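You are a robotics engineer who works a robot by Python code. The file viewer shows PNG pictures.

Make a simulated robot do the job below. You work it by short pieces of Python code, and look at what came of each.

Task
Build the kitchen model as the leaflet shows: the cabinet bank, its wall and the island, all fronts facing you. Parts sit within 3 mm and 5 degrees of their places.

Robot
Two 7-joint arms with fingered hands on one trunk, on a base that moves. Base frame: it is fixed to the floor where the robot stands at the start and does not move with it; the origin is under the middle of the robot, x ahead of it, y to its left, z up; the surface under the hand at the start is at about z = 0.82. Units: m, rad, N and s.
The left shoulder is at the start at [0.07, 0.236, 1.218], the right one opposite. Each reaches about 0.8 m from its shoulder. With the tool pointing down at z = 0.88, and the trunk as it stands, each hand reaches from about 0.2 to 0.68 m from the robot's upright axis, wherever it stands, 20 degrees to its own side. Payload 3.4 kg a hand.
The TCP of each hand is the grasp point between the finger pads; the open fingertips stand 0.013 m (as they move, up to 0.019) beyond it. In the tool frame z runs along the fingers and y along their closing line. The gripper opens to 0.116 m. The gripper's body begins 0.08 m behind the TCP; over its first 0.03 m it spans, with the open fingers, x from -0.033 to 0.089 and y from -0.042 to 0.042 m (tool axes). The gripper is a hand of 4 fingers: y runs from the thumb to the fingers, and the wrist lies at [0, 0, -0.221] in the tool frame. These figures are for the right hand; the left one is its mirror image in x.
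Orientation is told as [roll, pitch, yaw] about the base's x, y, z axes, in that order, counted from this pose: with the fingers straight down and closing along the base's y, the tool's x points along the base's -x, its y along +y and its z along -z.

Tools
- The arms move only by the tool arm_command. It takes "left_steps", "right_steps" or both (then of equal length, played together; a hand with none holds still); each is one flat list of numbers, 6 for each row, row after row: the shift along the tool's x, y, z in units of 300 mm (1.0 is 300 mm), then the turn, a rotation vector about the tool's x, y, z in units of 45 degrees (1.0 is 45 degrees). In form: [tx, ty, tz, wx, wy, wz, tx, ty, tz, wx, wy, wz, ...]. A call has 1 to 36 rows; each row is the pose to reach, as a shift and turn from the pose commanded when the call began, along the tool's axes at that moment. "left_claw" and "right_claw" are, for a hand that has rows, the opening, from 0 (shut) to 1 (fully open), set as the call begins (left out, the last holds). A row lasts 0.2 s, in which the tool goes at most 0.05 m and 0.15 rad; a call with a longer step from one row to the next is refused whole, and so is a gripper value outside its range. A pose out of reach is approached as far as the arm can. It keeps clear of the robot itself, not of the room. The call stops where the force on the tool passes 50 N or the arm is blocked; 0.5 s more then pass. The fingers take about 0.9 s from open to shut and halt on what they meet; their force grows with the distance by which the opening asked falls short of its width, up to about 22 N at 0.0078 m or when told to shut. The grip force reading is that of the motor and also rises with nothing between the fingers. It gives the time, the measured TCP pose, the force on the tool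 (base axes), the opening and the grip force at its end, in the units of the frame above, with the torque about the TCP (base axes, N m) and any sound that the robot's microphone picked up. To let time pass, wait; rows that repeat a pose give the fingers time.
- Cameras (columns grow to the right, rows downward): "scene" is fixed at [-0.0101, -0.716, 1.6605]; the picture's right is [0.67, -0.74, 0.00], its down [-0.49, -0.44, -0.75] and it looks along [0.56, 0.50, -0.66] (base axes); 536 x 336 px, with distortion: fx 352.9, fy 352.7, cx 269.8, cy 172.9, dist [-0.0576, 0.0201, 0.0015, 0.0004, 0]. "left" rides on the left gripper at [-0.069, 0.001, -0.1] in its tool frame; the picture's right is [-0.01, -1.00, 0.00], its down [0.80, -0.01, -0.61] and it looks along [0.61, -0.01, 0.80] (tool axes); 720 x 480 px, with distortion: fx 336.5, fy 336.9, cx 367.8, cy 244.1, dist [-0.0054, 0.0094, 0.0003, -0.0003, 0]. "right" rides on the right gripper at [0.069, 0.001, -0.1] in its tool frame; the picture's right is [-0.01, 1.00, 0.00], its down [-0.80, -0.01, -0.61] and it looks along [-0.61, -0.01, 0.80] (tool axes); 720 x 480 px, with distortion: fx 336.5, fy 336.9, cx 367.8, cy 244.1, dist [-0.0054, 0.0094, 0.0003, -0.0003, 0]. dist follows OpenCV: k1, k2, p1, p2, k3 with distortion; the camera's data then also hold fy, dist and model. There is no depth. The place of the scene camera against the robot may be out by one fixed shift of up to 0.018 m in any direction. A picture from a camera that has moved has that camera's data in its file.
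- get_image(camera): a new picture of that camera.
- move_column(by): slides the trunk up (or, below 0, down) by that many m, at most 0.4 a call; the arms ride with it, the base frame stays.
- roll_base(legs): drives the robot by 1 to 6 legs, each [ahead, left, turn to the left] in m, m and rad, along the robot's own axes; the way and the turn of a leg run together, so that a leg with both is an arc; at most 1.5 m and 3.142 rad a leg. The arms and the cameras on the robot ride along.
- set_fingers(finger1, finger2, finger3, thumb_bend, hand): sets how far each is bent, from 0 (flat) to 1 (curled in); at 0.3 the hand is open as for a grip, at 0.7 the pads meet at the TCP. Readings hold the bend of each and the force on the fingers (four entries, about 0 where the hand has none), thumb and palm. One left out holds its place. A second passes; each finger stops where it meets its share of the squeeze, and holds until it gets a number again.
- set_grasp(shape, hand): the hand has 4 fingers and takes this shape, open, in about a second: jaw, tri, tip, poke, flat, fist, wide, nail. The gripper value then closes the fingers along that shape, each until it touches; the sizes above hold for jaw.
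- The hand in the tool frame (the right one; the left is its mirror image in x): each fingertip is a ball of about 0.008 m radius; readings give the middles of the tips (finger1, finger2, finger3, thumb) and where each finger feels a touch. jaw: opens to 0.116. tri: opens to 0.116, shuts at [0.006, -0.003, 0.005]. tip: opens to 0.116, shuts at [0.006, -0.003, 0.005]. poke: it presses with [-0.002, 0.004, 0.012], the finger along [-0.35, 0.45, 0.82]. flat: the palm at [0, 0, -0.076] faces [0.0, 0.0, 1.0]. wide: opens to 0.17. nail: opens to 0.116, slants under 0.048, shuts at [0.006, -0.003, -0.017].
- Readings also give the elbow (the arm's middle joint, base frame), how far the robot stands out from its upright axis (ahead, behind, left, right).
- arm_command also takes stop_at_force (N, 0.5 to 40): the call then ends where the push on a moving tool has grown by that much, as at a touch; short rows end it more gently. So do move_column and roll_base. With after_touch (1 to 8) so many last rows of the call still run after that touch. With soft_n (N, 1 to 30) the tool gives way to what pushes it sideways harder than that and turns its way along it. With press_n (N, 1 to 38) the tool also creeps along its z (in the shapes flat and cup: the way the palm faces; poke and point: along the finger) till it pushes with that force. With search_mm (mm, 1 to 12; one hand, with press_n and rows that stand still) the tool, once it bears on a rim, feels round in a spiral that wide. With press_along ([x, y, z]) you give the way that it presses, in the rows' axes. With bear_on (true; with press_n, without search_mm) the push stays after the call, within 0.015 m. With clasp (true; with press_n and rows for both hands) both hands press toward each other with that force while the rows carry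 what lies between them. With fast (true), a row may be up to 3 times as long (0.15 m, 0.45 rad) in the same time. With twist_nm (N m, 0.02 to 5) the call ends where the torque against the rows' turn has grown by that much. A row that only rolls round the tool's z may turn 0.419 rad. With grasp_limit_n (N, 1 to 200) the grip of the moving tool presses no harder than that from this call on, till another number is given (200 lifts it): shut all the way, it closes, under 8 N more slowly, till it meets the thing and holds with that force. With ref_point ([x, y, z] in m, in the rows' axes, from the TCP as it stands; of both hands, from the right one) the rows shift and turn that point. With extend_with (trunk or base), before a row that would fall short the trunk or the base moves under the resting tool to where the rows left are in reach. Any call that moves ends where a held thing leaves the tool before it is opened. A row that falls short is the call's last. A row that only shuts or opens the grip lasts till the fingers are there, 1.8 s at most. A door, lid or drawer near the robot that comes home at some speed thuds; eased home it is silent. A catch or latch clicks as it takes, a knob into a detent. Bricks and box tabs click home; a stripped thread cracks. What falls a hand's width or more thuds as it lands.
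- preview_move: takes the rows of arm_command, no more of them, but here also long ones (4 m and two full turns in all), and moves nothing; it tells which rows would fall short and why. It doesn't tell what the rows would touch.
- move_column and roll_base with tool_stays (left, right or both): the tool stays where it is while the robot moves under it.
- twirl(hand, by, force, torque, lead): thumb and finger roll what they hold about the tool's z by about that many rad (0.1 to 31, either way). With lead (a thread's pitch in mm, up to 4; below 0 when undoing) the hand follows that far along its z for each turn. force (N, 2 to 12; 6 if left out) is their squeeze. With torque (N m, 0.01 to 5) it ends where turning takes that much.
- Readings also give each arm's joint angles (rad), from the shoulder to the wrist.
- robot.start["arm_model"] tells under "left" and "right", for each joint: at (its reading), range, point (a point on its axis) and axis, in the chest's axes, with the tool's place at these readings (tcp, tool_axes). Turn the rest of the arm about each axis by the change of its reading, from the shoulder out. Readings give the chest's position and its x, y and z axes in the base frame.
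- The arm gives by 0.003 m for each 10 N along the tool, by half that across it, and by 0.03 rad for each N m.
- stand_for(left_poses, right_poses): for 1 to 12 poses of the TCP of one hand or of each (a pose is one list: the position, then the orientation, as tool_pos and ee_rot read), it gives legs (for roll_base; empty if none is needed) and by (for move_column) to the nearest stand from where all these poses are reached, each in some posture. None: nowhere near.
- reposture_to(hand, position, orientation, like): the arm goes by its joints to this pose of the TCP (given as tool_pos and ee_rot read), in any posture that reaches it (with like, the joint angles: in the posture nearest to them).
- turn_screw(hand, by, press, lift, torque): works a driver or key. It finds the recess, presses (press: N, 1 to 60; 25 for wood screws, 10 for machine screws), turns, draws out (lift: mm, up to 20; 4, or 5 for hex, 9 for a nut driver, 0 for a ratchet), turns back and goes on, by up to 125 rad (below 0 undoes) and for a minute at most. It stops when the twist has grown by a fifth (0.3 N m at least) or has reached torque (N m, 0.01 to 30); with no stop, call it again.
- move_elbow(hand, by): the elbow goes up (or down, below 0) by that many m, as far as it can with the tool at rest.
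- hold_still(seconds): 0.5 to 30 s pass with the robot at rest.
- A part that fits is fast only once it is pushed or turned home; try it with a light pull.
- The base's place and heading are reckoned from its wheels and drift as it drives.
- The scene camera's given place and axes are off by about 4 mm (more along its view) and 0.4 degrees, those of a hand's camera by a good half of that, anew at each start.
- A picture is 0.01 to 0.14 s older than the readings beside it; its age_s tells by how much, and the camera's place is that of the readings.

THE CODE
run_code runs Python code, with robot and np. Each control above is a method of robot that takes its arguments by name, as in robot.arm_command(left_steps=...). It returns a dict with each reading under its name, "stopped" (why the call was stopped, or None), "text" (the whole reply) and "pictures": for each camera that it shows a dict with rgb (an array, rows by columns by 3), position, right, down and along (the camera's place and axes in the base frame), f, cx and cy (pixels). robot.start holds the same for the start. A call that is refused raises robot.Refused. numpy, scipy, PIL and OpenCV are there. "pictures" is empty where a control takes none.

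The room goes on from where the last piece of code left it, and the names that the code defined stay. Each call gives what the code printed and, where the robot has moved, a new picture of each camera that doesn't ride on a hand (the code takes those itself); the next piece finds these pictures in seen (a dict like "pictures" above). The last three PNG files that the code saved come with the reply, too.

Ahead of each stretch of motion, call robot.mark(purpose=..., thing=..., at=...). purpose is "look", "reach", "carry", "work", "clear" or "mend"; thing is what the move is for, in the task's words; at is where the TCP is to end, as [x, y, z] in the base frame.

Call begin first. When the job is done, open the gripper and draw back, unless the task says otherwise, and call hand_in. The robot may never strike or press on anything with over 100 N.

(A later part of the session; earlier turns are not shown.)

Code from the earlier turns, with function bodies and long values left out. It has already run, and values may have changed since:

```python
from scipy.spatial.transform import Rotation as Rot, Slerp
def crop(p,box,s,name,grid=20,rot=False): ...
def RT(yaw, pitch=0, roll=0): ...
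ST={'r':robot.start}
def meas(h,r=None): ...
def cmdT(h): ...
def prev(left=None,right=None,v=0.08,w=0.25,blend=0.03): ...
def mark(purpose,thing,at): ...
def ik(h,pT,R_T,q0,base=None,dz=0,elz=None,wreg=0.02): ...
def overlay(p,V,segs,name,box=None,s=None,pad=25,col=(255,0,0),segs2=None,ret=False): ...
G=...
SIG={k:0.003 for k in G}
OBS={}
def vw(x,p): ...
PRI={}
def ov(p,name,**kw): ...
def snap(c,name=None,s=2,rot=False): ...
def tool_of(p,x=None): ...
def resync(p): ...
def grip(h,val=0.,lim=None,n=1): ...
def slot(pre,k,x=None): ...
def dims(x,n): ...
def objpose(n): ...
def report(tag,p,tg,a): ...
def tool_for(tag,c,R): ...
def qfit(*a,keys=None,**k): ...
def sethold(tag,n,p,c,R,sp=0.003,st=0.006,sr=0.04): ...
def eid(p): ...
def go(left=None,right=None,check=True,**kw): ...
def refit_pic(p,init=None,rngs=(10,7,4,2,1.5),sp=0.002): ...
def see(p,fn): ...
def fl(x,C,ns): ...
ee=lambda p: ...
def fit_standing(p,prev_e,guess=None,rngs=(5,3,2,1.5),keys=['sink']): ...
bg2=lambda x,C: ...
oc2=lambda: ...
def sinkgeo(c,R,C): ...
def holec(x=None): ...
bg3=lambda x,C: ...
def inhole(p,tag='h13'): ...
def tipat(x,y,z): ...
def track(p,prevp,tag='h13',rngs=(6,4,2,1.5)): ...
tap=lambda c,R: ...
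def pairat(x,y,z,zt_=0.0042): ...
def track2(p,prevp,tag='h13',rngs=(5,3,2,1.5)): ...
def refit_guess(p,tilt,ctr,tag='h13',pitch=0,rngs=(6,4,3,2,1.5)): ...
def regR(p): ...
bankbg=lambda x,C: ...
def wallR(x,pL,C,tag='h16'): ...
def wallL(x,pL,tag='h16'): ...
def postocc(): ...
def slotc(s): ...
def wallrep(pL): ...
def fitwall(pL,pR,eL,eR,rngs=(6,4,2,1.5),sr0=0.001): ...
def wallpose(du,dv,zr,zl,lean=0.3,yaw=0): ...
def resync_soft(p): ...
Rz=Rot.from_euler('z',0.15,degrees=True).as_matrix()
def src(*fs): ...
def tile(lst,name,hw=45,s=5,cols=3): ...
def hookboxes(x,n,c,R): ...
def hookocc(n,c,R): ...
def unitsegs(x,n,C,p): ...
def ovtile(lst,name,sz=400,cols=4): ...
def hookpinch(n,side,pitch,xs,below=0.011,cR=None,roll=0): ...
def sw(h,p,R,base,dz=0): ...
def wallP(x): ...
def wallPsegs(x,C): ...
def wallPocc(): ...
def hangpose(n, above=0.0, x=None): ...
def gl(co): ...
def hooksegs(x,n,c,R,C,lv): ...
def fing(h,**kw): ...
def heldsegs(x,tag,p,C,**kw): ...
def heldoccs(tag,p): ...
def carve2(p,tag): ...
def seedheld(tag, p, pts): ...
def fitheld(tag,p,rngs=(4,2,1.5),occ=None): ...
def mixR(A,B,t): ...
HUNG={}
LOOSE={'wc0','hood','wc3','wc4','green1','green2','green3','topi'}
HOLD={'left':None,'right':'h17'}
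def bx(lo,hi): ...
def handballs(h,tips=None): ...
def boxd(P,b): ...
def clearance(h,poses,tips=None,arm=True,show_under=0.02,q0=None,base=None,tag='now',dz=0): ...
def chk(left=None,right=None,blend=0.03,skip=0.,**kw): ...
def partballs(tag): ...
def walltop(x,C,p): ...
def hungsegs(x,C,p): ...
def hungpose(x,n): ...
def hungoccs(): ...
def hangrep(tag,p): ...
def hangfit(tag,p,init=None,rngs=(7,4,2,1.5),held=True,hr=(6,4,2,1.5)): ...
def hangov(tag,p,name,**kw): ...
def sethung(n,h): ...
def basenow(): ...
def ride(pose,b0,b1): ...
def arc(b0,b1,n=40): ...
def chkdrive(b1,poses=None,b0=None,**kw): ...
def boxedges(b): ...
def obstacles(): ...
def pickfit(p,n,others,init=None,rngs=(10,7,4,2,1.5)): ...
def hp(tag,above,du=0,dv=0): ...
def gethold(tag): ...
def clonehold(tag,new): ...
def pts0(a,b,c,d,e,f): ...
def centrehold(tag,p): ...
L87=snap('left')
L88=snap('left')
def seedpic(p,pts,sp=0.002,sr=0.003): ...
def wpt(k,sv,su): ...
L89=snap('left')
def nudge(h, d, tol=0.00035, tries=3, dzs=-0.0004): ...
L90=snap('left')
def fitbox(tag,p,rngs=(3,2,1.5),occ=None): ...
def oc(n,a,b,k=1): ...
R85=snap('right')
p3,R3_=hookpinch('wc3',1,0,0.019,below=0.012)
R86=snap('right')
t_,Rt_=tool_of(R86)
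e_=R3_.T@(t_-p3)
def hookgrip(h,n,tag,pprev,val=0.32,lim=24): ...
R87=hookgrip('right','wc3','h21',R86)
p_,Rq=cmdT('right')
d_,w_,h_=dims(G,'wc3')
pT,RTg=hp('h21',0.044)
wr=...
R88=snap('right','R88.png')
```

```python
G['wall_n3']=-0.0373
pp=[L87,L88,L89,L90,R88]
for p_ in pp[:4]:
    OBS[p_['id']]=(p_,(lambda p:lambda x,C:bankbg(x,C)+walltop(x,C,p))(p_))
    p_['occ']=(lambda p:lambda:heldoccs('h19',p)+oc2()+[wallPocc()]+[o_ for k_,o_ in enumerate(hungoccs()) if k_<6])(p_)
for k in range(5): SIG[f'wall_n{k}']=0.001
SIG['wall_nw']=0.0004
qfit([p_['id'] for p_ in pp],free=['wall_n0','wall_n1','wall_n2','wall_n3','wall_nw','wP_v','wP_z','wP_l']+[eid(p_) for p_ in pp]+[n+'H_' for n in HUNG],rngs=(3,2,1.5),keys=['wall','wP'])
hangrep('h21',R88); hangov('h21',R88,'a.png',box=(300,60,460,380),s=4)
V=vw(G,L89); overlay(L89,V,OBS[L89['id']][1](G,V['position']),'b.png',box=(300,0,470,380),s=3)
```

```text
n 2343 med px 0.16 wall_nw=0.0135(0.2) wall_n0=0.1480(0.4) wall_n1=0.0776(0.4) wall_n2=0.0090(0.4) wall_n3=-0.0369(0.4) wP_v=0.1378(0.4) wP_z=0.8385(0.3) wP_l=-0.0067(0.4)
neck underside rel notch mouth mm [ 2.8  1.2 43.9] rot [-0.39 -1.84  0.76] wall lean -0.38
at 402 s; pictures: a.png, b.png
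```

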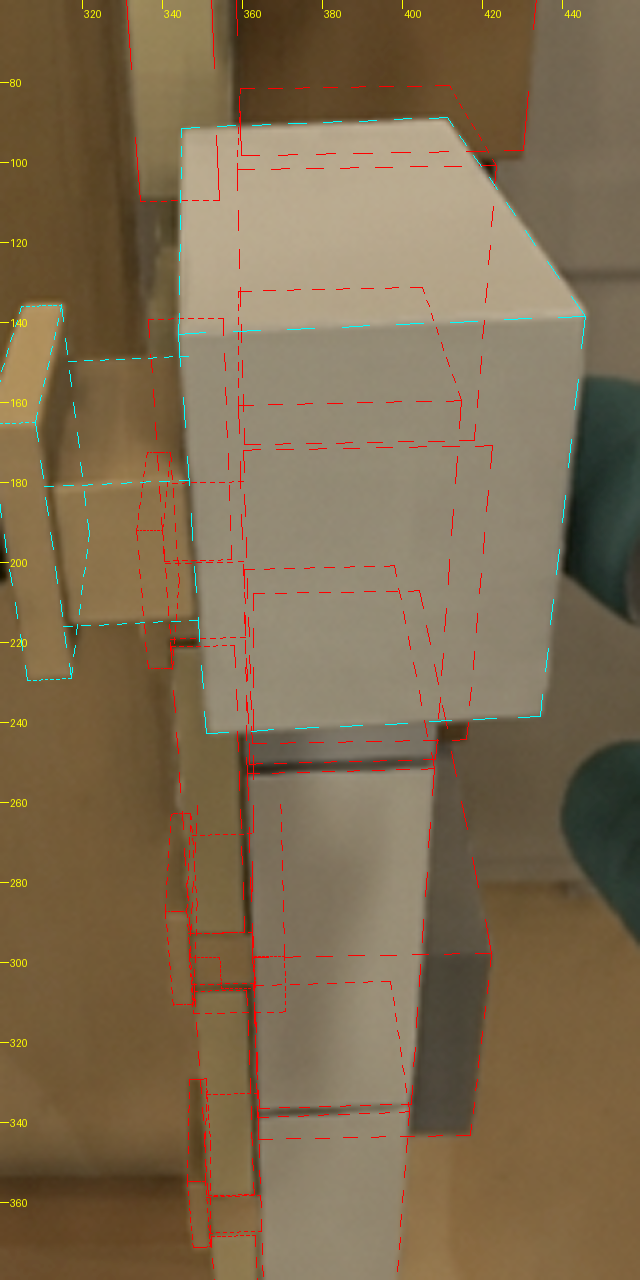

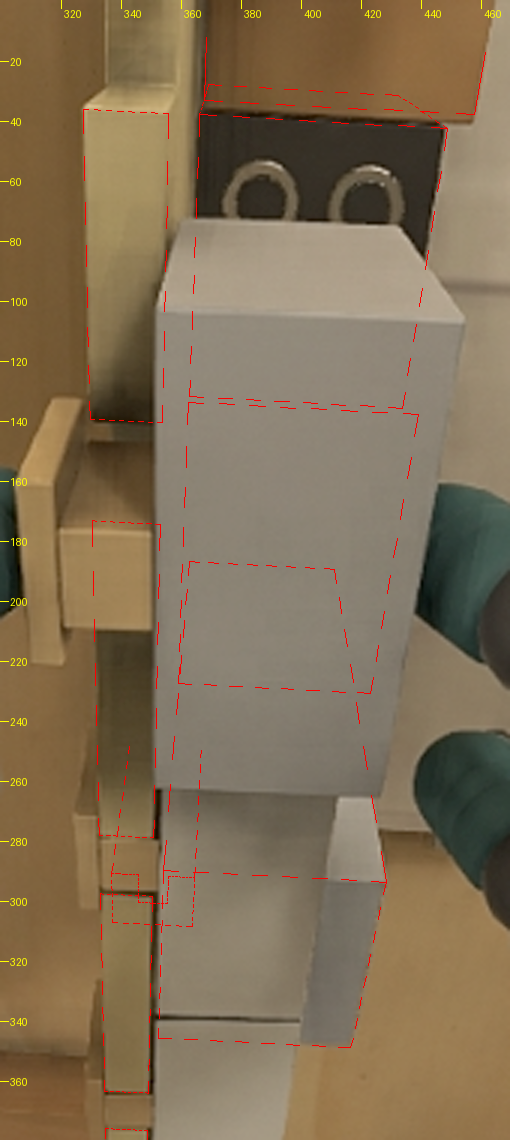

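```python
for k in ('wP_v','wP_z'): PRI[k]=G[k]
resync(R88)
wr=[hp('h21',0.041,-0.0025,-0.0025),hp('h21',0.014,-0.0025,-0.0025),hp('h21',0.003,0,-0.0003)]
chk(right=wr,blend=0.002)
go(right=wr,v=0.005,w=0.04,blend=0.002,hold=1,stop_at_force=2.5)
R89=snap('right'); hangfit('h21',R89,init=ee(R88),hr=(4,2,1.5),rngs=(4,2,1.5))
hangov('h21',R89,'a.png',box=(240,0,600,380),s=3)
crop(R89,(280,110,380,250),8,'b.png',grid=10)
```

```text
tool by camera [0.6026 0.1209 1.0887] [ 0.3   0.99 89.41]
right clearance mm {'wall': (0.8, 'part', 1.0), 'hood': (1.3, 'part', 1.0), 'hoodhook': (14.6, 'f3', 1.0)}
NOTE ["right joints allow a turn about the tool's z of: [4.189, -1.745]", 'stops so far: 1, the hardest at 56 N']
right T [0.5995 0.1178 1.0468] rpy [ 2.3  0.6 88.6] F [-1.3  0.1 -0.5] Tq [0.05 0.01 0.01] open 0.0379 gf 7.8 q [1.639, 0.037, -1.496, 1.648, 1.684, -1.634, -1.157] stop None
pic 205 right
n 312 med px 0.22 h21_p0=0.0185(0.1) h21_r0=0.0128(1.1) h21_p1=0.0067(0.1) h21_r1=-0.0432(2.0) h21_p2=0.0531(0.1) h21_r2=0.0132(2.1)
edge res [-0.1, -0.0, -0.2, -0.2, 0.1, 0.0, 0.1, 0.2, 0.5, 0.2, 0.9, 0.1, -0.1, -1.6, 0.3, 1.5, 0.0, None, -0.6]
tips in part [[-17.6, 0.6, 48.3], [-27.1, 38.1, 50.1], [46.5, 37.2, 44.8], [34.8, 1.0, 47.7]]
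n 603 med px 0.15 wP_u=0.6118(0.9) wP_l=-0.0069(4.6)
e [-0.0006  0.0022  0.0005 -0.0017 -0.0022  0.0031]
neck underside rel notch mouth mm [-0.3 -1.   3. ] rot [ 0.18  0.04 -0.45] wall lean -0.4
at 405 s; pictures: scene, a.png, b.png
```

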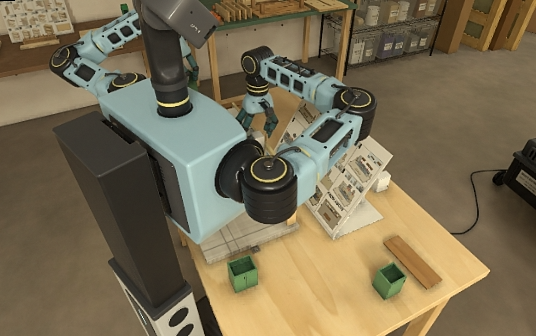

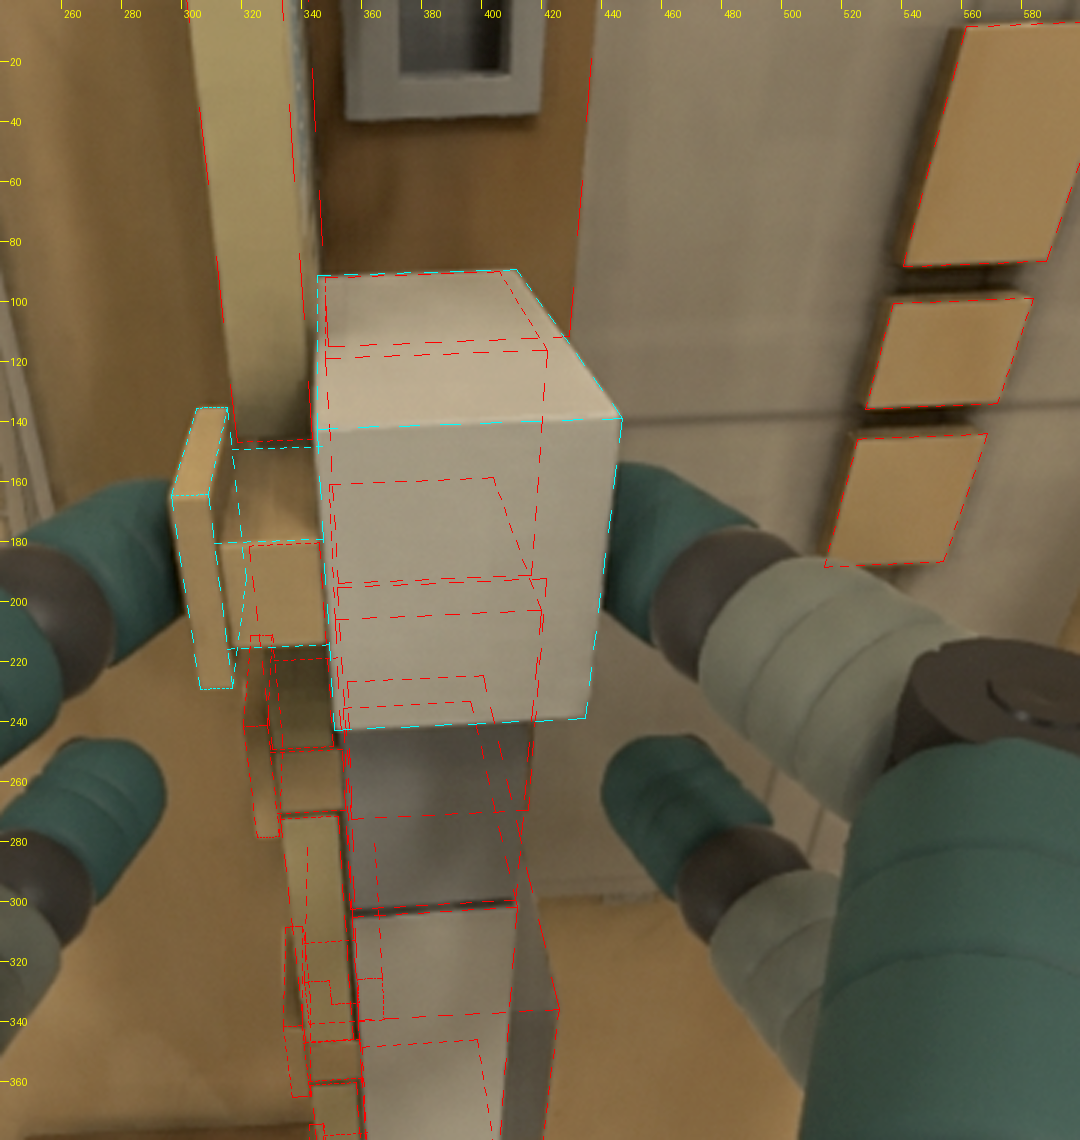

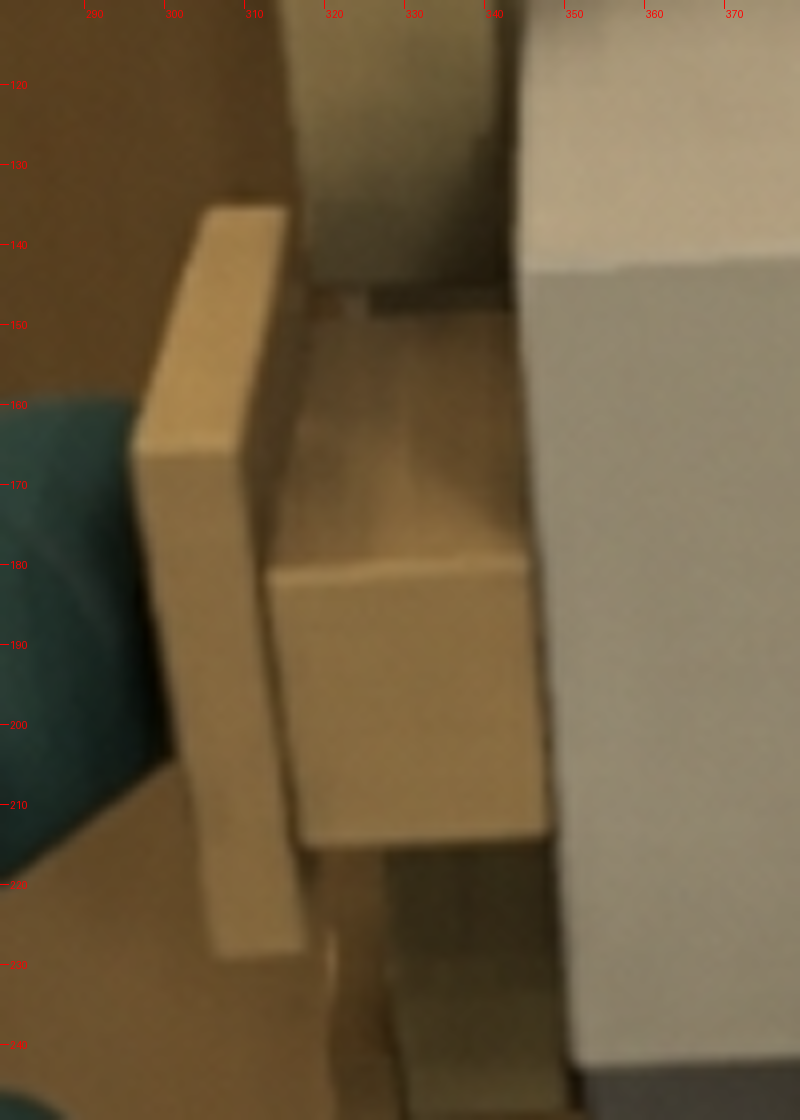

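```python
pc_,Rc_=cmdT('right')
go(right=[(pc_+[0.0004,0.0005,-0.0015],Rc_),(pc_+[0.0004,0.0005,-0.033],Rc_)],v=0.003,blend=0,stop_at_force=2.8)
R90=snap('right'); hangfit('h21',R90,init=ee(R89),hr=(5,3,2,1.5),rngs=(4,2,1.5))
hangov('h21',R90,'a.png',box=(240,0,600,380),s=3)
crop(R90,(280,110,380,250),8,'b.png',grid=10)
```

```text
STOPPED stopped in row 13 (right hand): the force on the tool changed by as much as was asked; the commanded pose now lies on the row's line, as far along as the tool got
NOTE ["right joints allow a turn about the tool's z of: [4.189, -1.745]", 'stops so far: 1, the hardest at 56 N', "stopped in row 13 (right hand): the force on the tool changed by as much as was asked; the commanded pose now lies on the row's line, as far along as the tool got"]
right T [0.6007 0.1174 1.0181] rpy [ 2.3  0.6 88.6] F [ 1.3 -0.5 -0.2] Tq [ 0.01 -0.02  0.05] open 0.0379 gf 8.4 q [1.592, 0.038, -1.539, 1.66, 1.632, -1.593, -1.155] stop stopped in row 13 (right hand): the force on the tool changed by as much as was asked; the commanded pose now lies on the row's line, as far along as the tool got
pic 206 right
n 274 med px 0.23 h21_p0=0.0191(0.1) h21_r0=-0.0009(1.3) h21_p1=0.0064(0.1) h21_r1=-0.0492(2.1) h21_p2=0.0529(0.1) h21_r2=0.0207(2.4)
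edge res [-0.0, 0.0, -0.3, -0.2, 0.3, -0.1, 0.0, 0.8, -0.1, None, 0.7, 0.6, -0.0, 1.1, 0.2, None, None, None, 0.9]
tips in part [[-17.6, 0.7, 48.2], [-26.8, 38.2, 50.5], [46.7, 36.9, 44.9], [34.7, 0.7, 47.3]]
n 556 med px 0.15 wP_u=0.6117(0.9) wP_l=-0.0092(4.6)
e [-0.001   0.0019  0.0006 -0.003  -0.0013  0.0032]
neck underside rel notch mouth mm [ -0.2  -0.3 -25.1] rot [-0.76 -0.25  0.04] wall lean -0.53
at 408 s; pictures: scene, a.png, b.png
```

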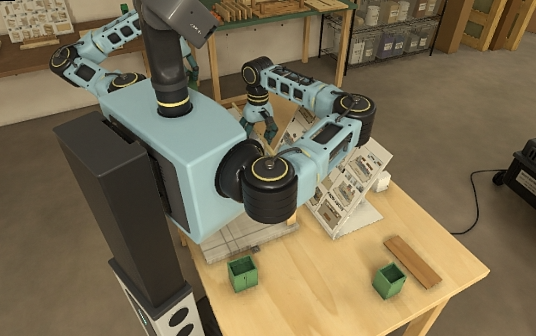

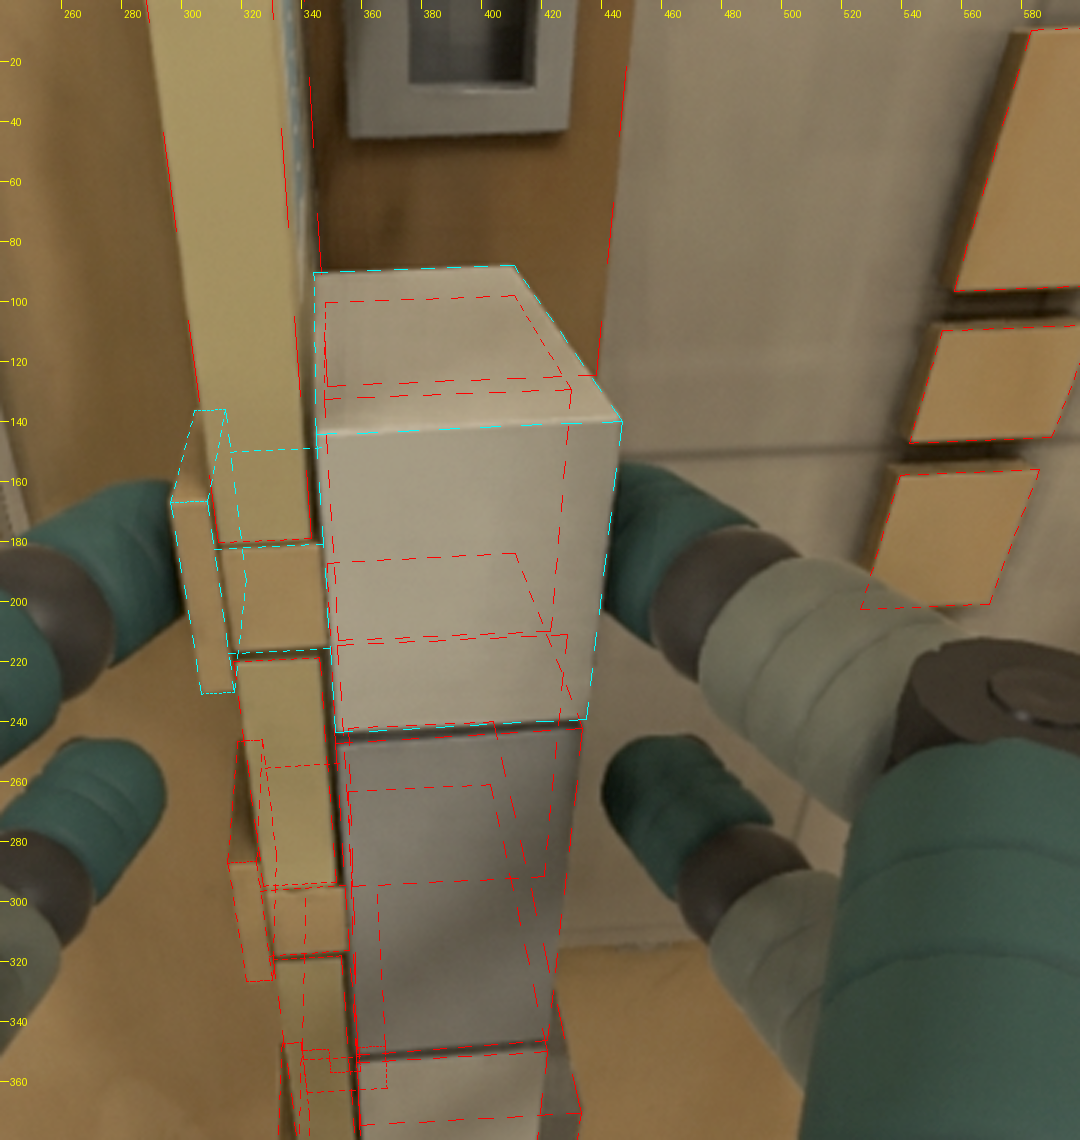

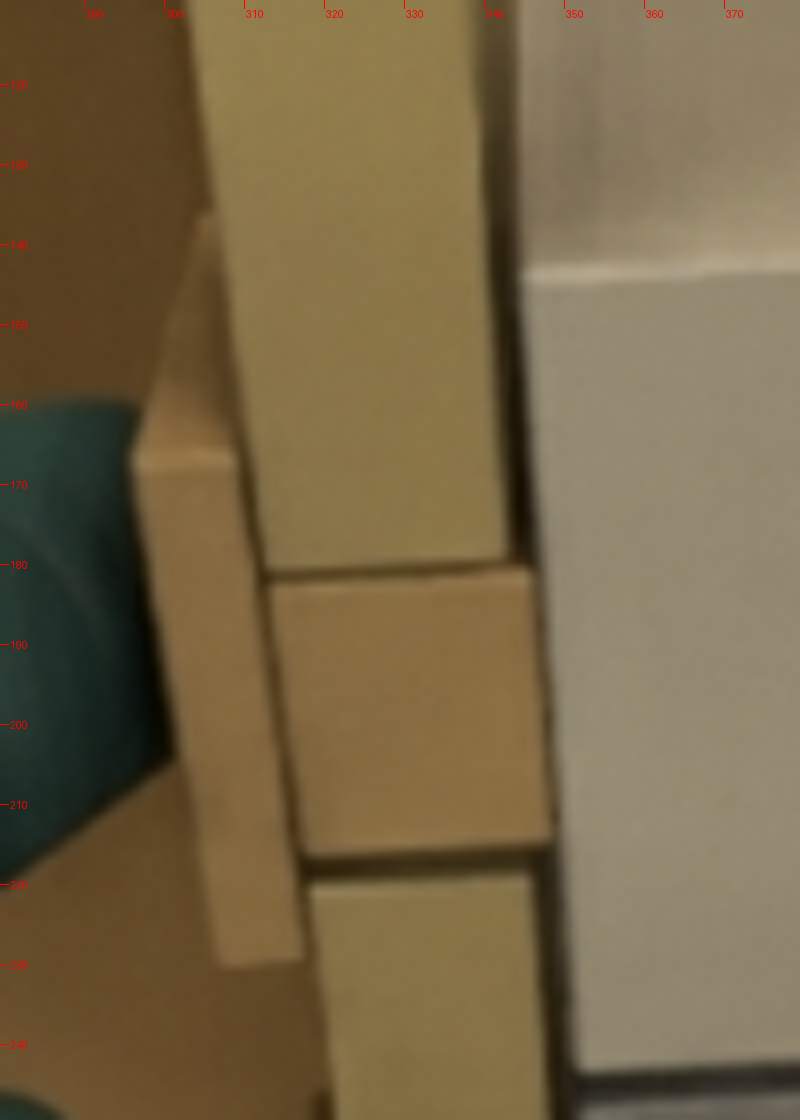

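```python
G['wc4_d']=0.028; G['wc4_h']=0.0605; G['wc4_w']=0.049
def sidepinch(n,flip,pitch,xs,below=0.015,cR=None):
    d,w,h=dims(G,n); c,R=cR or objpose(n); Rt=R@RT(180*flip,pitch)
    return c+R@[0.001,0,h-below]-Rt@[xs,0,0.004],Rt
qn=np.array(ST['r']['right_joint angles']); tips70=[[0.019,0.043,0.005],[-0.019,0.043,0.005],[-0.019,-0.043,0.005],[0.019,-0.043,0.005]]
def track(h,poses,q,base=None,dz=0):
    for p,R in poses: q,ep,er,el=ik(h,p,R,q,base,dz)
    return q,ep,er,el
def interp(a,b,n=10): return [(a[0]+(b[0]-a[0])*t,mixR(a[1],b[1],t)) for t in np.linspace(0,1,n)]
mid=(np.array([0.80,-0.32,1.1]),RT(0,0))
for flip,pit,xs in ((1,35,0.019),(1,45,0.019),(0,-45,-0.019)):
    g=sidepinch('wc4',flip,pit,xs); q,ep,er,el=track('right',interp(cmdT('right'),mid)+interp(mid,g),qn); print(flip,pit,g[0],q,ep,er,el)
    clearance('right',[g],tips=tips70,q0=q,tag=None,show_under=0.06)
    for I_ in ((0.12,0.08,0),(0.10,0.05,0)):
        hgp=sidepinch('wc4',flip,pit,xs,cR=hangpose('wc4',-0.02)); m2=ride((np.array([0.8,-0.35,1.12]),g[1]),basenow(),I_)
        q2=track('right',interp(g,(np.array([0.8,-0.35,1.12]),g[1])),q)[0]
        print('   hang',I_,hgp[0],track('right',interp(m2,hgp),q2,I_))
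```

```text
1 35 [ 0.9629 -0.0809  0.8587] [ 1.185  0.63  -1.489  0.842  2.045 -0.969  0.329] 0.0 0.0 [ 0.698 -0.336  1.138]
right clearance mm {'wc4': (10.0, 'f4', 0.0), 'prop2': (13.4, 'f4', 0.0), 'table': (14.4, 'f2', 0.0), 'leaflet': (16.7, 'arm', 0.0), 'prop': (26.3, 'f3', 0.0), 'wc4hook': (31.0, 'f4', 0.0), 'prop3': (35.6, 'f4', 0.0)}
   hang (0.12, 0.08, 0) [ 0.5738 -0.0144  1.0107] (array([ 1.143,  0.701, -1.282,  2.302,  0.704, -1.721,  2.982]), 0.0, 0.0, array([ 0.404, -0.311,  1.133]))
   hang (0.1, 0.05, 0) [ 0.5738 -0.0144  1.0107] (array([ 1.182,  0.575, -1.311,  2.169,  0.698, -1.718,  2.982]), 0.0, 0.0, array([ 0.404, -0.311,  1.134]))
1 45 [ 0.963  -0.0793  0.8557] [ 1.108  0.638 -1.43   0.775  2.261 -0.949  0.103] 0.0 0.0 [ 0.692 -0.341  1.124]
right clearance mm {'table': (9.4, 'f2', 0.0), 'wc4': (10.0, 'f4', 0.0), 'prop2': (12.1, 'f4', 0.0), 'prop': (23.1, 'f3', 0.0), 'wc4hook': (30.9, 'f4', 0.0), 'prop3': (36.9, 'f4', 0.0), 'leaflet': (38.1, 'arm', 0.0)}
   hang (0.12, 0.08, 0) [ 0.5754 -0.0144  1.0078] (array([ 1.011,  0.709, -1.296,  2.378,  0.396, -1.725,  2.982]), 0.0, 0.0, array([ 0.39 , -0.313,  1.106]))
   hang (0.1, 0.05, 0) [ 0.5754 -0.0144  1.0078] (array([ 1.056,  0.582, -1.32 ,  2.248,  0.4  , -1.727,  2.982]), 0.0, 0.0, array([ 0.391, -0.312,  1.106]))
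0 -45 [ 0.963  -0.0793  0.8557] [ 0.991  0.609 -1.131  0.773  1.995 -1.026 -2.982] 0.0 0.0 [ 0.684 -0.338  1.105]
right clearance mm {'table': (9.4, 'f1', 0.0), 'wc4': (10.0, 'f2', 0.0), 'prop2': (12.1, 'f2', 0.0), 'prop': (23.1, 'f1', 0.0), 'wc4hook': (30.9, 'f2', 0.0), 'prop3': (36.9, 'f2', 0.0), 'leaflet': (37.3, 'arm', 0.0)}
   hang (0.12, 0.08, 0) [ 0.5754 -0.0144  1.0078] (array([-0.775,  2.546,  0.214,  2.493,  2.842,  0.839, -1.961]), 0.0402, 0.45, array([ 0.375, -0.304,  1.364]))
   hang (0.1, 0.05, 0) [ 0.5754 -0.0144  1.0078] (array([ 2.135,  0.349, -2.249,  2.248,  0.881, -1.17 ,  0.551]), 0.0, 0.0, array([ 0.407, -0.258,  1.346]))
at 408 s; pictures: none, as the robot has not moved
```

```python
pit=42; g=sidepinch('wc4',1,pit,0.019); q=track('right',interp(cmdT('right'),mid)+interp(mid,g),qn)[0]
out=(np.array([0.8,-0.35,1.12]),g[1]); q2=track('right',interp(g,out),q)[0]; print(q,q2)
hgp=sidepinch('wc4',1,pit,0.019,cR=hangpose('wc4',-0.0))
qLn=np.array(ST['r']['left_joint angles'])
tg3=slot('i',1)+[0,0,G['zp']-0.009]; pl3=tool_for('h20',tg3,Rz(G['pa']))
for I_ in ((0.12,0.15,0),(0.10,0.2,-10),(0.13,0.22,-20),(0.12,0.12,-15),(0.15,0.15,-25),(0.12,0.05,-20)):
    m2=ride(out,basenow(),I_); print(I_,'R',track('right',interp(m2,hgp),q2,I_)); print('    L',track('left',interp(ride(cmdT('left'),basenow(),I_),pl3),qLn,I_),sw('left',*pl3,I_))
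```

```text
[ 1.132  0.641 -1.45   0.802  2.195 -0.948  0.174] [ 1.391  1.828 -1.255  1.741  2.337 -1.465  0.323]
(0.12, 0.15, 0) R (array([ 1.271,  1.053, -1.395,  2.482,  0.683, -1.511,  2.982]), 0.0, 0.0, array([ 0.349, -0.309,  1.177]))
    L (array([ 1.453,  0.242, -1.841,  2.129, -1.979,  1.46 ,  0.371]), 0.0, 0.0, array([0.464, 0.426, 1.18 ])) 0.333
(0.1, 0.2, -10) R (array([ 1.245,  0.937, -1.338,  2.276,  0.729, -1.357,  2.747]), 0.0, 0.0, array([ 0.271, -0.276,  1.167]))
    L (array([ 1.466,  0.263, -1.834,  2.063, -1.943,  1.457,  0.455]), 0.0, 0.0, array([0.487, 0.417, 1.183])) 0.349
(0.13, 0.22, -20) R (array([ 1.266,  0.799, -1.365,  2.229,  0.746, -1.319,  2.668]), 0.0, 0.0, array([ 0.25 , -0.262,  1.162]))
    L (array([ 1.435,  0.337, -1.836,  2.192, -1.975,  1.519,  0.681]), 0.0, 0.0, array([0.551, 0.387, 1.175])) 0.318
(0.12, 0.12, -15) R (array([ 1.285,  0.544, -1.415,  2.192,  0.655, -1.532,  2.885]), 0.0, 0.0, array([ 0.332, -0.302,  1.154]))
    L (array([ 1.502,  0.626, -1.948,  2.434, -2.062,  1.454,  0.565]), 0.0, 0.0, array([0.517, 0.402, 1.192])) 0.258
(0.15, 0.15, -25) R (array([ 1.292,  0.474, -1.432,  2.181,  0.675, -1.462,  2.798]), 0.0, 0.0, array([ 0.3  , -0.29 ,  1.153]))
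    L (array([ 1.564,  0.546, -2.032,  2.493, -2.026,  1.451,  0.875]), 0.0042, 0.021, array([0.592, 0.338, 1.205])) 0.234
(0.12, 0.05, -20) R (array([ 1.383,  0.187, -1.519,  1.98 ,  0.677, -1.543,  2.982]), 0.0, 0.0, array([ 0.355, -0.31 ,  1.17 ]))
    L (array([ 1.446,  0.949, -1.967,  2.493, -2.05 ,  1.479,  0.397]), 0.0262, 0.129, array([0.509, 0.381, 1.185])) 0.193
at 408 s; pictures: none, as the robot has not moved
```

```python
I_=(0.11,0.21,-12)
g=sidepinch('wc4',1,42,0.019); pg,Rg=g
pc_,Rc_=cmdT('right')
wr=[(pc_+[0,0,0.08],Rc_),(np.array([0.66,-0.17,1.13]),RT(30,5)),(np.array([0.84,-0.30,1.08]),RT(-45,22)),(np.array([0.955,-0.22,0.99]),RT(-88,40)),(pg-Rg[:,2]*0.06,Rg)]
_H=HOLD['right']; HOLD['right']=None
o=chk(right=wr,blend=0.05,skip=0.03,show_under=0.05,tips=tips70); prev(right=wr,blend=0.05); HOLD['right']=_H
assert min(v[0] for v in o['right'].values())>6
mark('clear','narrow wall cabinet',wr[1][0])
grip('right',0.6); sethung('wc3','right')
mark('reach','wide one-door wall cabinet',pg)
go(right=wr,v=0.045,w=0.14,blend=0.05,hold=1)
R91=snap('right','R91.png'); pickfit(R91,'wc4',[]); ov(R91,'a.png',box=(200,0,550,330),s=3)
```

```text
right clearance mm {'hood': (17.1, 'f2', 0.0), 'hoodhook': (20.1, 'f3', 0.0), 'wall': (22.8, 'f4', 0.0), 'prop2': (22.9, 'f4', 1.0), 'wc4': (33.6, 'f4', 1.0), 'prop3': (35.6, 'f4', 1.0), 'wc1': (38.4, 'f2', 0.0), 'leaflet': (44.1, 'palm', 0.91)}
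16 rows: right hand would fall short: row 16 (row 16: the arm is stretched; short by 0.032 m and 5.533 rad; another posture of the arm reaches the last pose; with extend_with the robot looks for a place from which the rows are in reach)
right fingertips at the last pose, as now bent (base frame): [[0.889, -0.45, 0.91], [0.886, -0.481, 0.886], [0.818, -0.451, 0.885], [0.839, -0.431, 0.911]]
right T [0.6004 0.1172 1.0182] rpy [ 2.3  0.6 88.6] F [ 0.4  0.4 -0.5] Tq [-0.02  0.    0.02] open 0.0706 gf 0.1 q [1.592, 0.04, -1.539, 1.66, 1.634, -1.592, -1.155] stop None
tips [[0.0192, 0.043, 0.0048], [-0.0192, 0.0443, 0.0052], [-0.0193, -0.0446, 0.005], [0.0185, -0.0426, 0.0051]] ff [0.1, 0.0, 0.0, 0.1, 0.1, 0.0]
['left_touch: [[-0.0188, 0.0191, 0.003], [0.0192, 0.0184, 0.0038], [0.0189, -0.0199, 0.0043], [-0.0193, -0.0189, 0.003]]']
right hand would fall short: row 28 (row 28: the arm is stretched; short by 0.016 m and 5.585 rad; another posture of the arm reaches the last pose; with extend_with the robot looks for a place from which the rows are in reach)
right fingertips at the last pose, as now bent (base frame): [[0.903, -0.457, 0.911], [0.892, -0.484, 0.885], [0.812, -0.448, 0.885], [0.824, -0.423, 0.911]]
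Traceback (most recent call last):
  File "code240", line 11, in <module>
    go(right=wr,v=0.045,w=0.14,blend=0.05,hold=1)
    ~~^^^^^^^^^^^^^^^^^^^^^^^^^^^^^^^^^^^^^^^^^^^
  File "code61", line 9, in go
    if 'fall short' in r['text']: print(r['text'][:700]); raise RuntimeError('preview falls short')
                                                          ^^^^^^^^^^^^^^^^^^^^^^^^^^^^^^^^^^^^^^^^^
RuntimeError: preview falls short
at 409 s; pictures: scene
```

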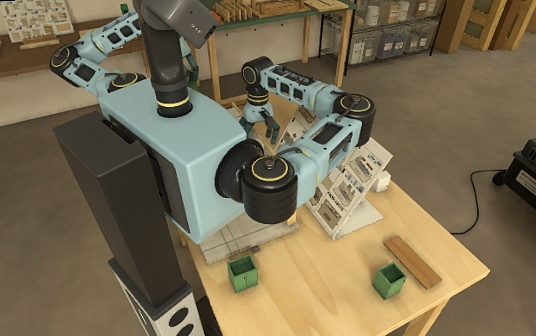

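```python
def rows(start,poses):
    p0,Ra=start; o=[]; last=np.zeros(3)
    for p,R in poses:
        w=Rot.from_matrix(Ra.T@R).as_rotvec(); a=np.linalg.norm(w)
        if a>2:
            w2=w*(a-2*np.pi)/a
            if np.linalg.norm(w2-last)<np.linalg.norm(w-last): w=w2
        last=w; o+=list(Ra.T@(p-p0)/0.3)+list(w/(np.pi/4))
    return [float(x) for x in o]
r_=prev(right=wr,blend=0.05)
if 'fall short' not in r_['text']:
    go(right=wr,v=0.045,w=0.135,blend=0.05,hold=1)
    R91=snap('right','R91.png'); pickfit(R91,'wc4',[]); ov(R91,'a.png',box=(200,0,550,330),s=3)
```

```text
16 rows: every row is in reach
right fingertips at the last pose, as now bent (base frame): [[0.903, -0.457, 0.911], [0.892, -0.484, 0.885], [0.812, -0.448, 0.885], [0.824, -0.423, 0.911]]
NOTE ["right joints allow a turn about the tool's z of: [2.967, -3.316]", 'stops so far: 1, the hardest at 56 N']
right T [ 0.9609 -0.1195  0.9024] rpy [  0.3  41.8 -92.5] F [-0.1  0.8  0.1] Tq [0.03 0.03 0.  ] open 0.0699 gf 0.0 q [1.192, 0.834, -1.443, 1.023, 2.164, -0.99, 0.26] stop None
pic 207 right
n 243 med px 0.22
e [-0.0013, -0.0039, 0.001, 0.0002, -0.0005, 0.0008]
at 416 s; pictures: scene, R91.png, a.png
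```

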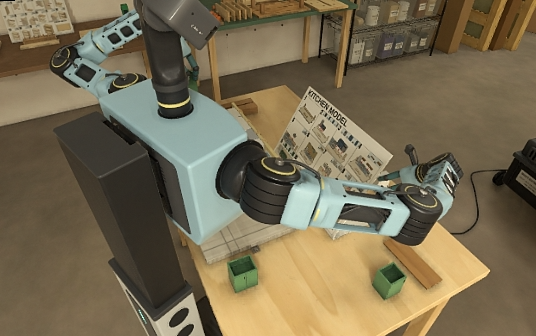

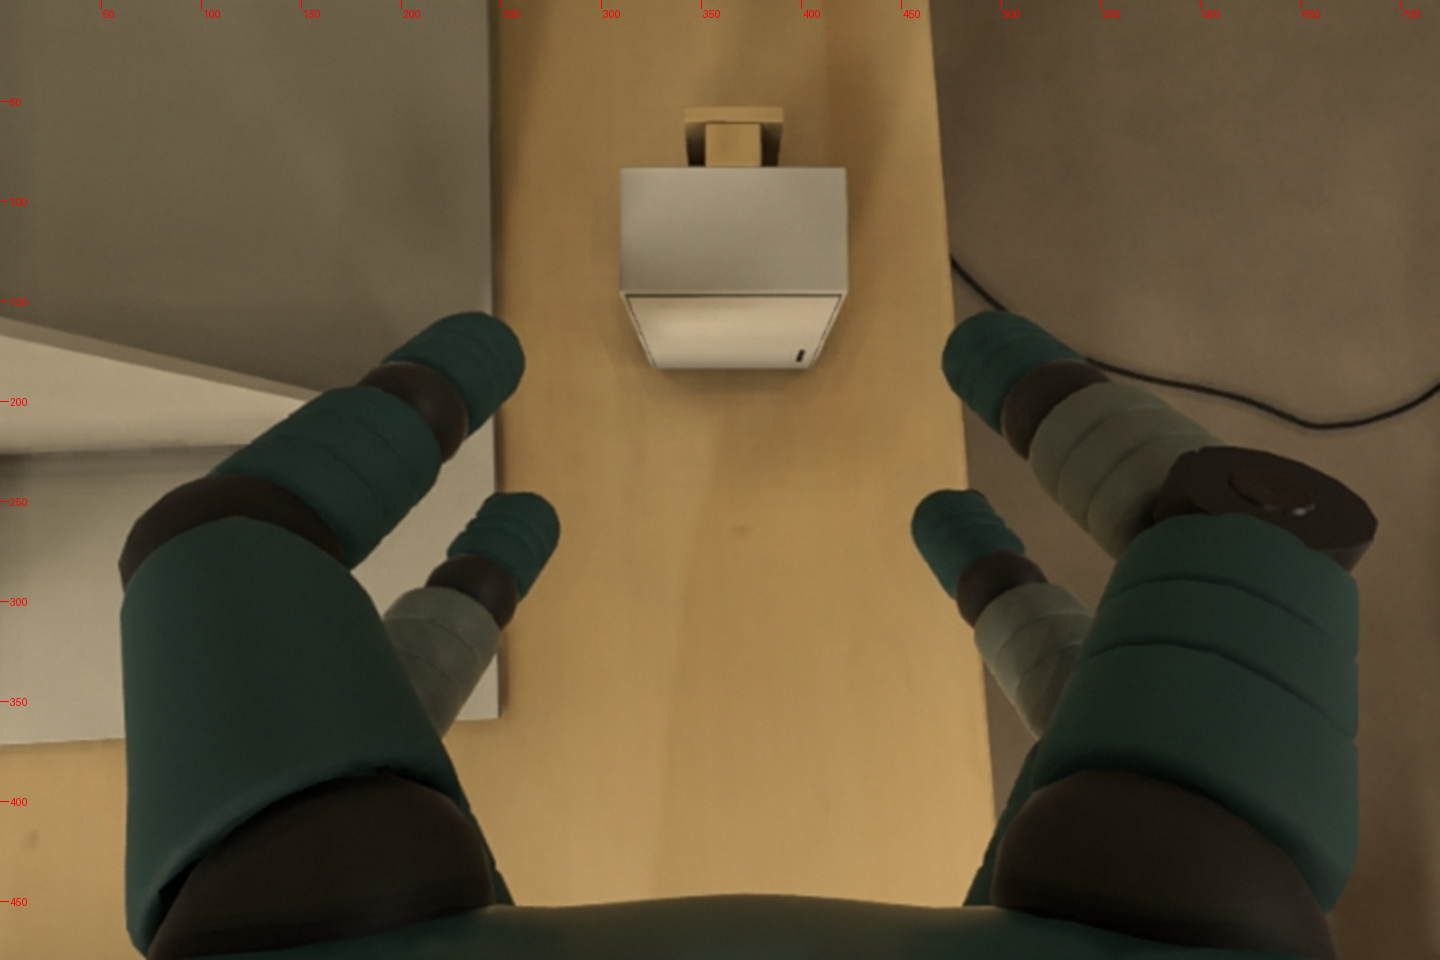

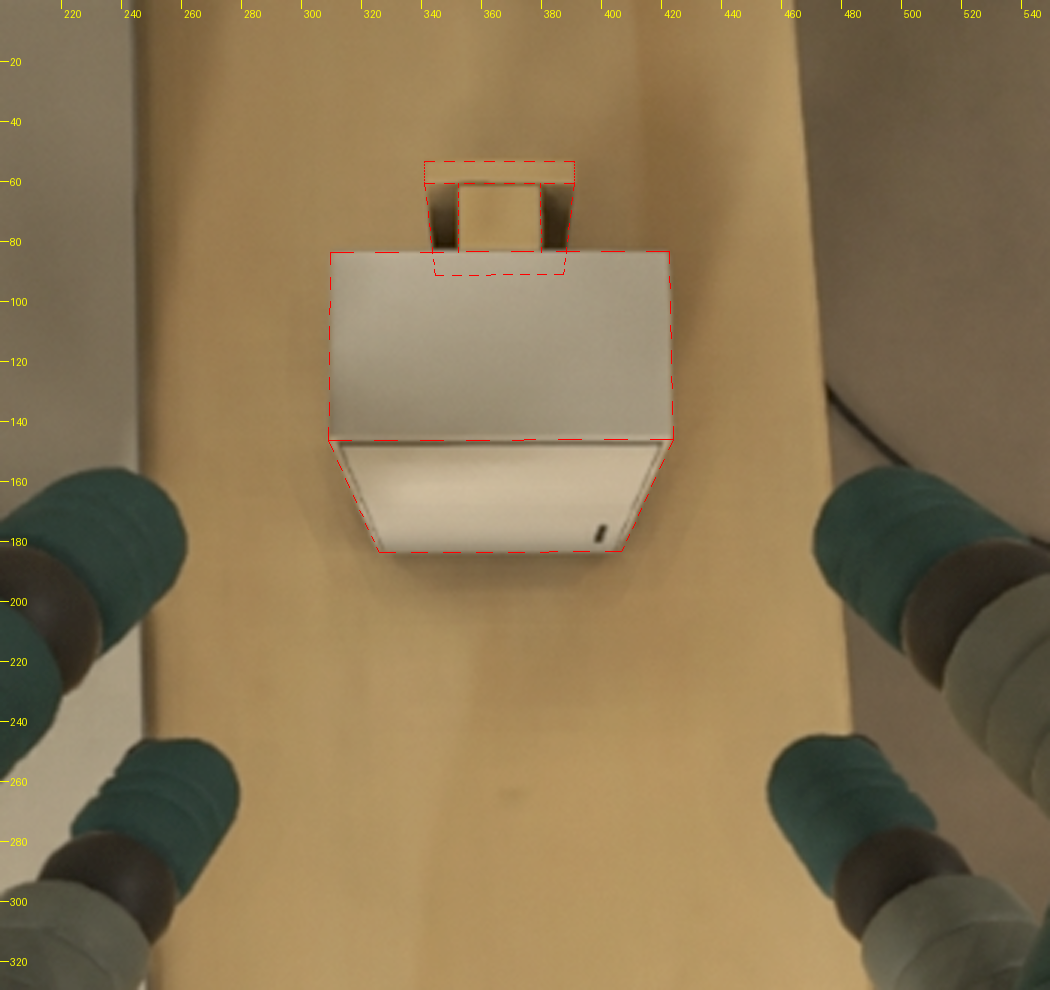

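```python
resync(R91)
chk(right=[(pg,Rg)],show_under=0.05)
go(right=[(pg,Rg)],v=0.022,hold=1,right_claw=0.56,stop_at_force=4)
R92=snap('right'); pickfit(R92,'wc4',[],init=ee(R91),rngs=(8,5,3,2,1.5))
t_,Rt_=tool_of(R92); e_=Rg.T@(t_-pg); print('tool minus wanted (tool axes)',(e_*1000).round(1),((t_-pg)*1000).round(1),np.degrees(Rot.from_matrix(Rg.T@Rt_).as_rotvec()).round(2))
ov(R92,'b.png',box=(200,0,550,330),s=3)
```

```text
tool by camera [ 0.9598 -0.1176  0.9019] [  0.3   41.95 -92.55]
right clearance mm {'wc4': (9.2, 'f1', 0.67), 'prop2': (11.0, 'f4', 0.56), 'table': (11.1, 'f2', 1.0), 'prop': (24.4, 'f3', 1.0), 'prop3': (28.9, 'f4', 0.44), 'wc4hook': (30.8, 'f4', 1.0), 'leaflet': (33.5, 'arm', 1.0)}
NOTE ["right joints allow a turn about the tool's z of: [2.967, -3.142]", 'stops so far: 1, the hardest at 56 N']
right T [ 0.9629 -0.0825  0.8572] rpy [ -0.5  42.1 -93. ] F [ 0.  -0.1  0.4] Tq [-0.04  0.02  0.01] open 0.0642 gf 0.1 q [1.131, 0.639, -1.445, 0.796, 2.196, -0.955, 0.171] stop None
pic 208 right
n 282 med px 0.42
e [0.0, -0.0017, 0.001, 0.0001, -0.0001, 0.0018]
tool minus wanted (tool axes) [ 0.7 -0.8  0.2] [-0.8  0.7  0.3] [0.31 0.13 0.13]
at 419 s; pictures: scene, b.png
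```

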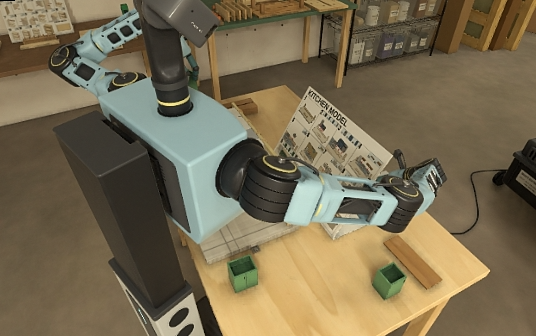

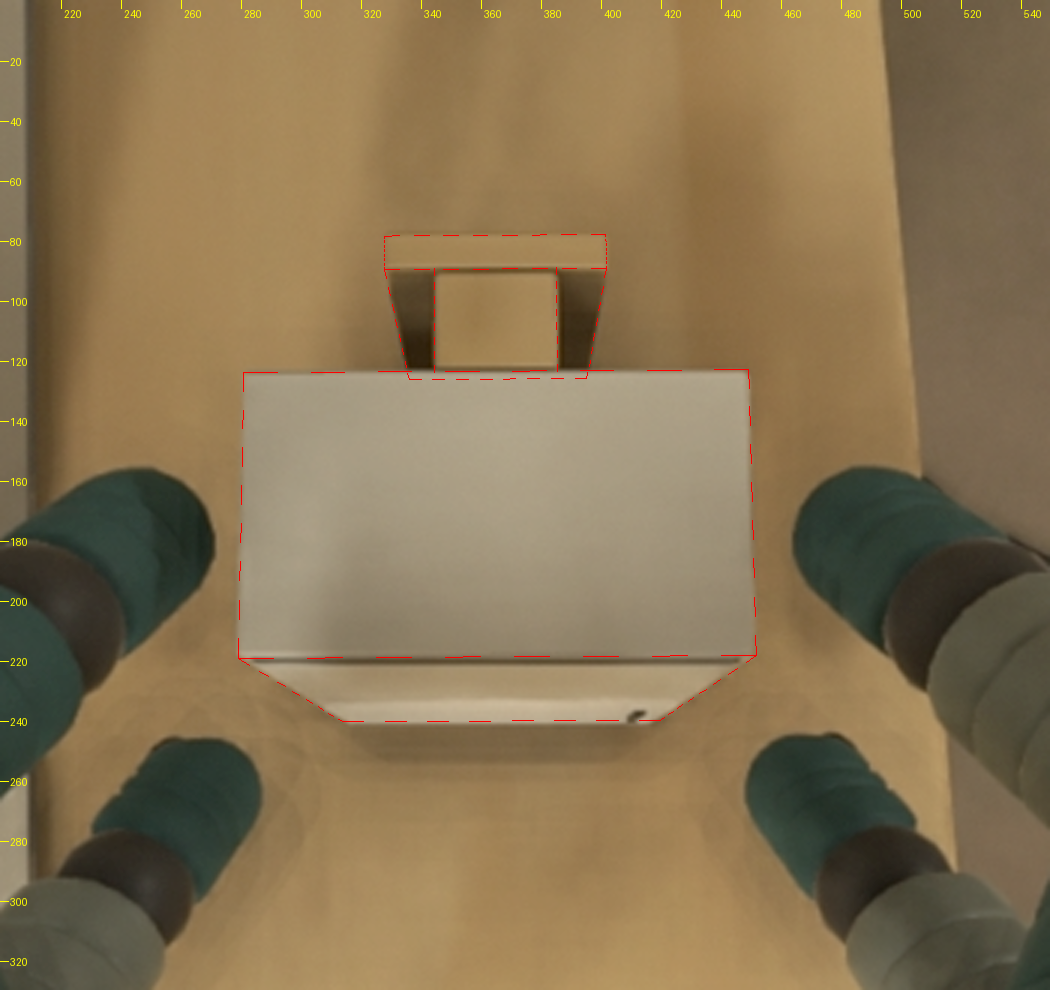

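```python
grip('right',0.32,12)
R93=snap('right'); see(R93,lambda x,C:[])
for i in range(6): G[eid(R93)+str(i)]=ee(R92)[i]
sethold('h22','wc4',R93,*objpose('wc4'))
f=np.array(ST['r']['right_fingertips']); G['h22_p1']=float((f[0,1]+f[3,1])/2)
fitheld('h22',R93,rngs=(6,4,2,1.5)); report('h22',R93,objpose('wc4')[0],G['wc4_a'])
HOLD['right']='h22'; LOOSE.discard('wc4'); ov(R93,'a.png',box=(200,0,550,330),s=3)
```

```text
right T [ 0.9628 -0.0826  0.8572] rpy [ -0.4  42.1 -93. ] F [-0.2 -0.2 -0.4] Tq [ 0.   -0.03  0.  ] open 0.0363 gf 4.8 q [1.131, 0.639, -1.447, 0.798, 2.194, -0.953, 0.171] stop None
tips [[0.0185, 0.0308, 0.0051], [-0.0193, 0.0118, 0.0011], [-0.0188, -0.0113, 0.0009], [0.0187, -0.0293, 0.0048]] ff [9.2, 0.1, 0.0, 0.1, 9.2, 0.0]
['left_touch: [[-0.0195, 0.0192, 0.0041], [0.0188, 0.0183, 0.0042], [0.0189, -0.0192, 0.0042], [-0.0191, -0.0202, 0.0034]]', 'right_touch: [[0.0198, 0.025, 0.0058], -, -, [0.0195, -0.0246, 0.0049]]']
pic 209 right
n 205 med px 0.15 h22_p0=-0.0128(0.1) h22_r0=-0.0006(4.7) h22_p1=0.0026(0.3) h22_r1=-0.0031(3.4) h22_p2=0.0368(0.2) h22_r2=-0.0011(1.8)
edge res [-0.3, -0.1, 0.1, 0.2, -1.5, 0.3, -0.6, 0.0, 0.6, 0.1, -0.5, 0.1, -0.2, None, 0.0, -0.1]
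tips in part [[2.2, -28.4, 44.4], [-28.6, -9.4, 22.2], [-28.4, 13.7, 22.8], [2.0, 31.7, 45.0]]
part bottom [ 0.9652 -0.0642  0.821 ] minus target [ 1.4 -0.1  0.2] rot [-0.03 -0.18 -0.06]
at 420 s; pictures: scene, a.png
```

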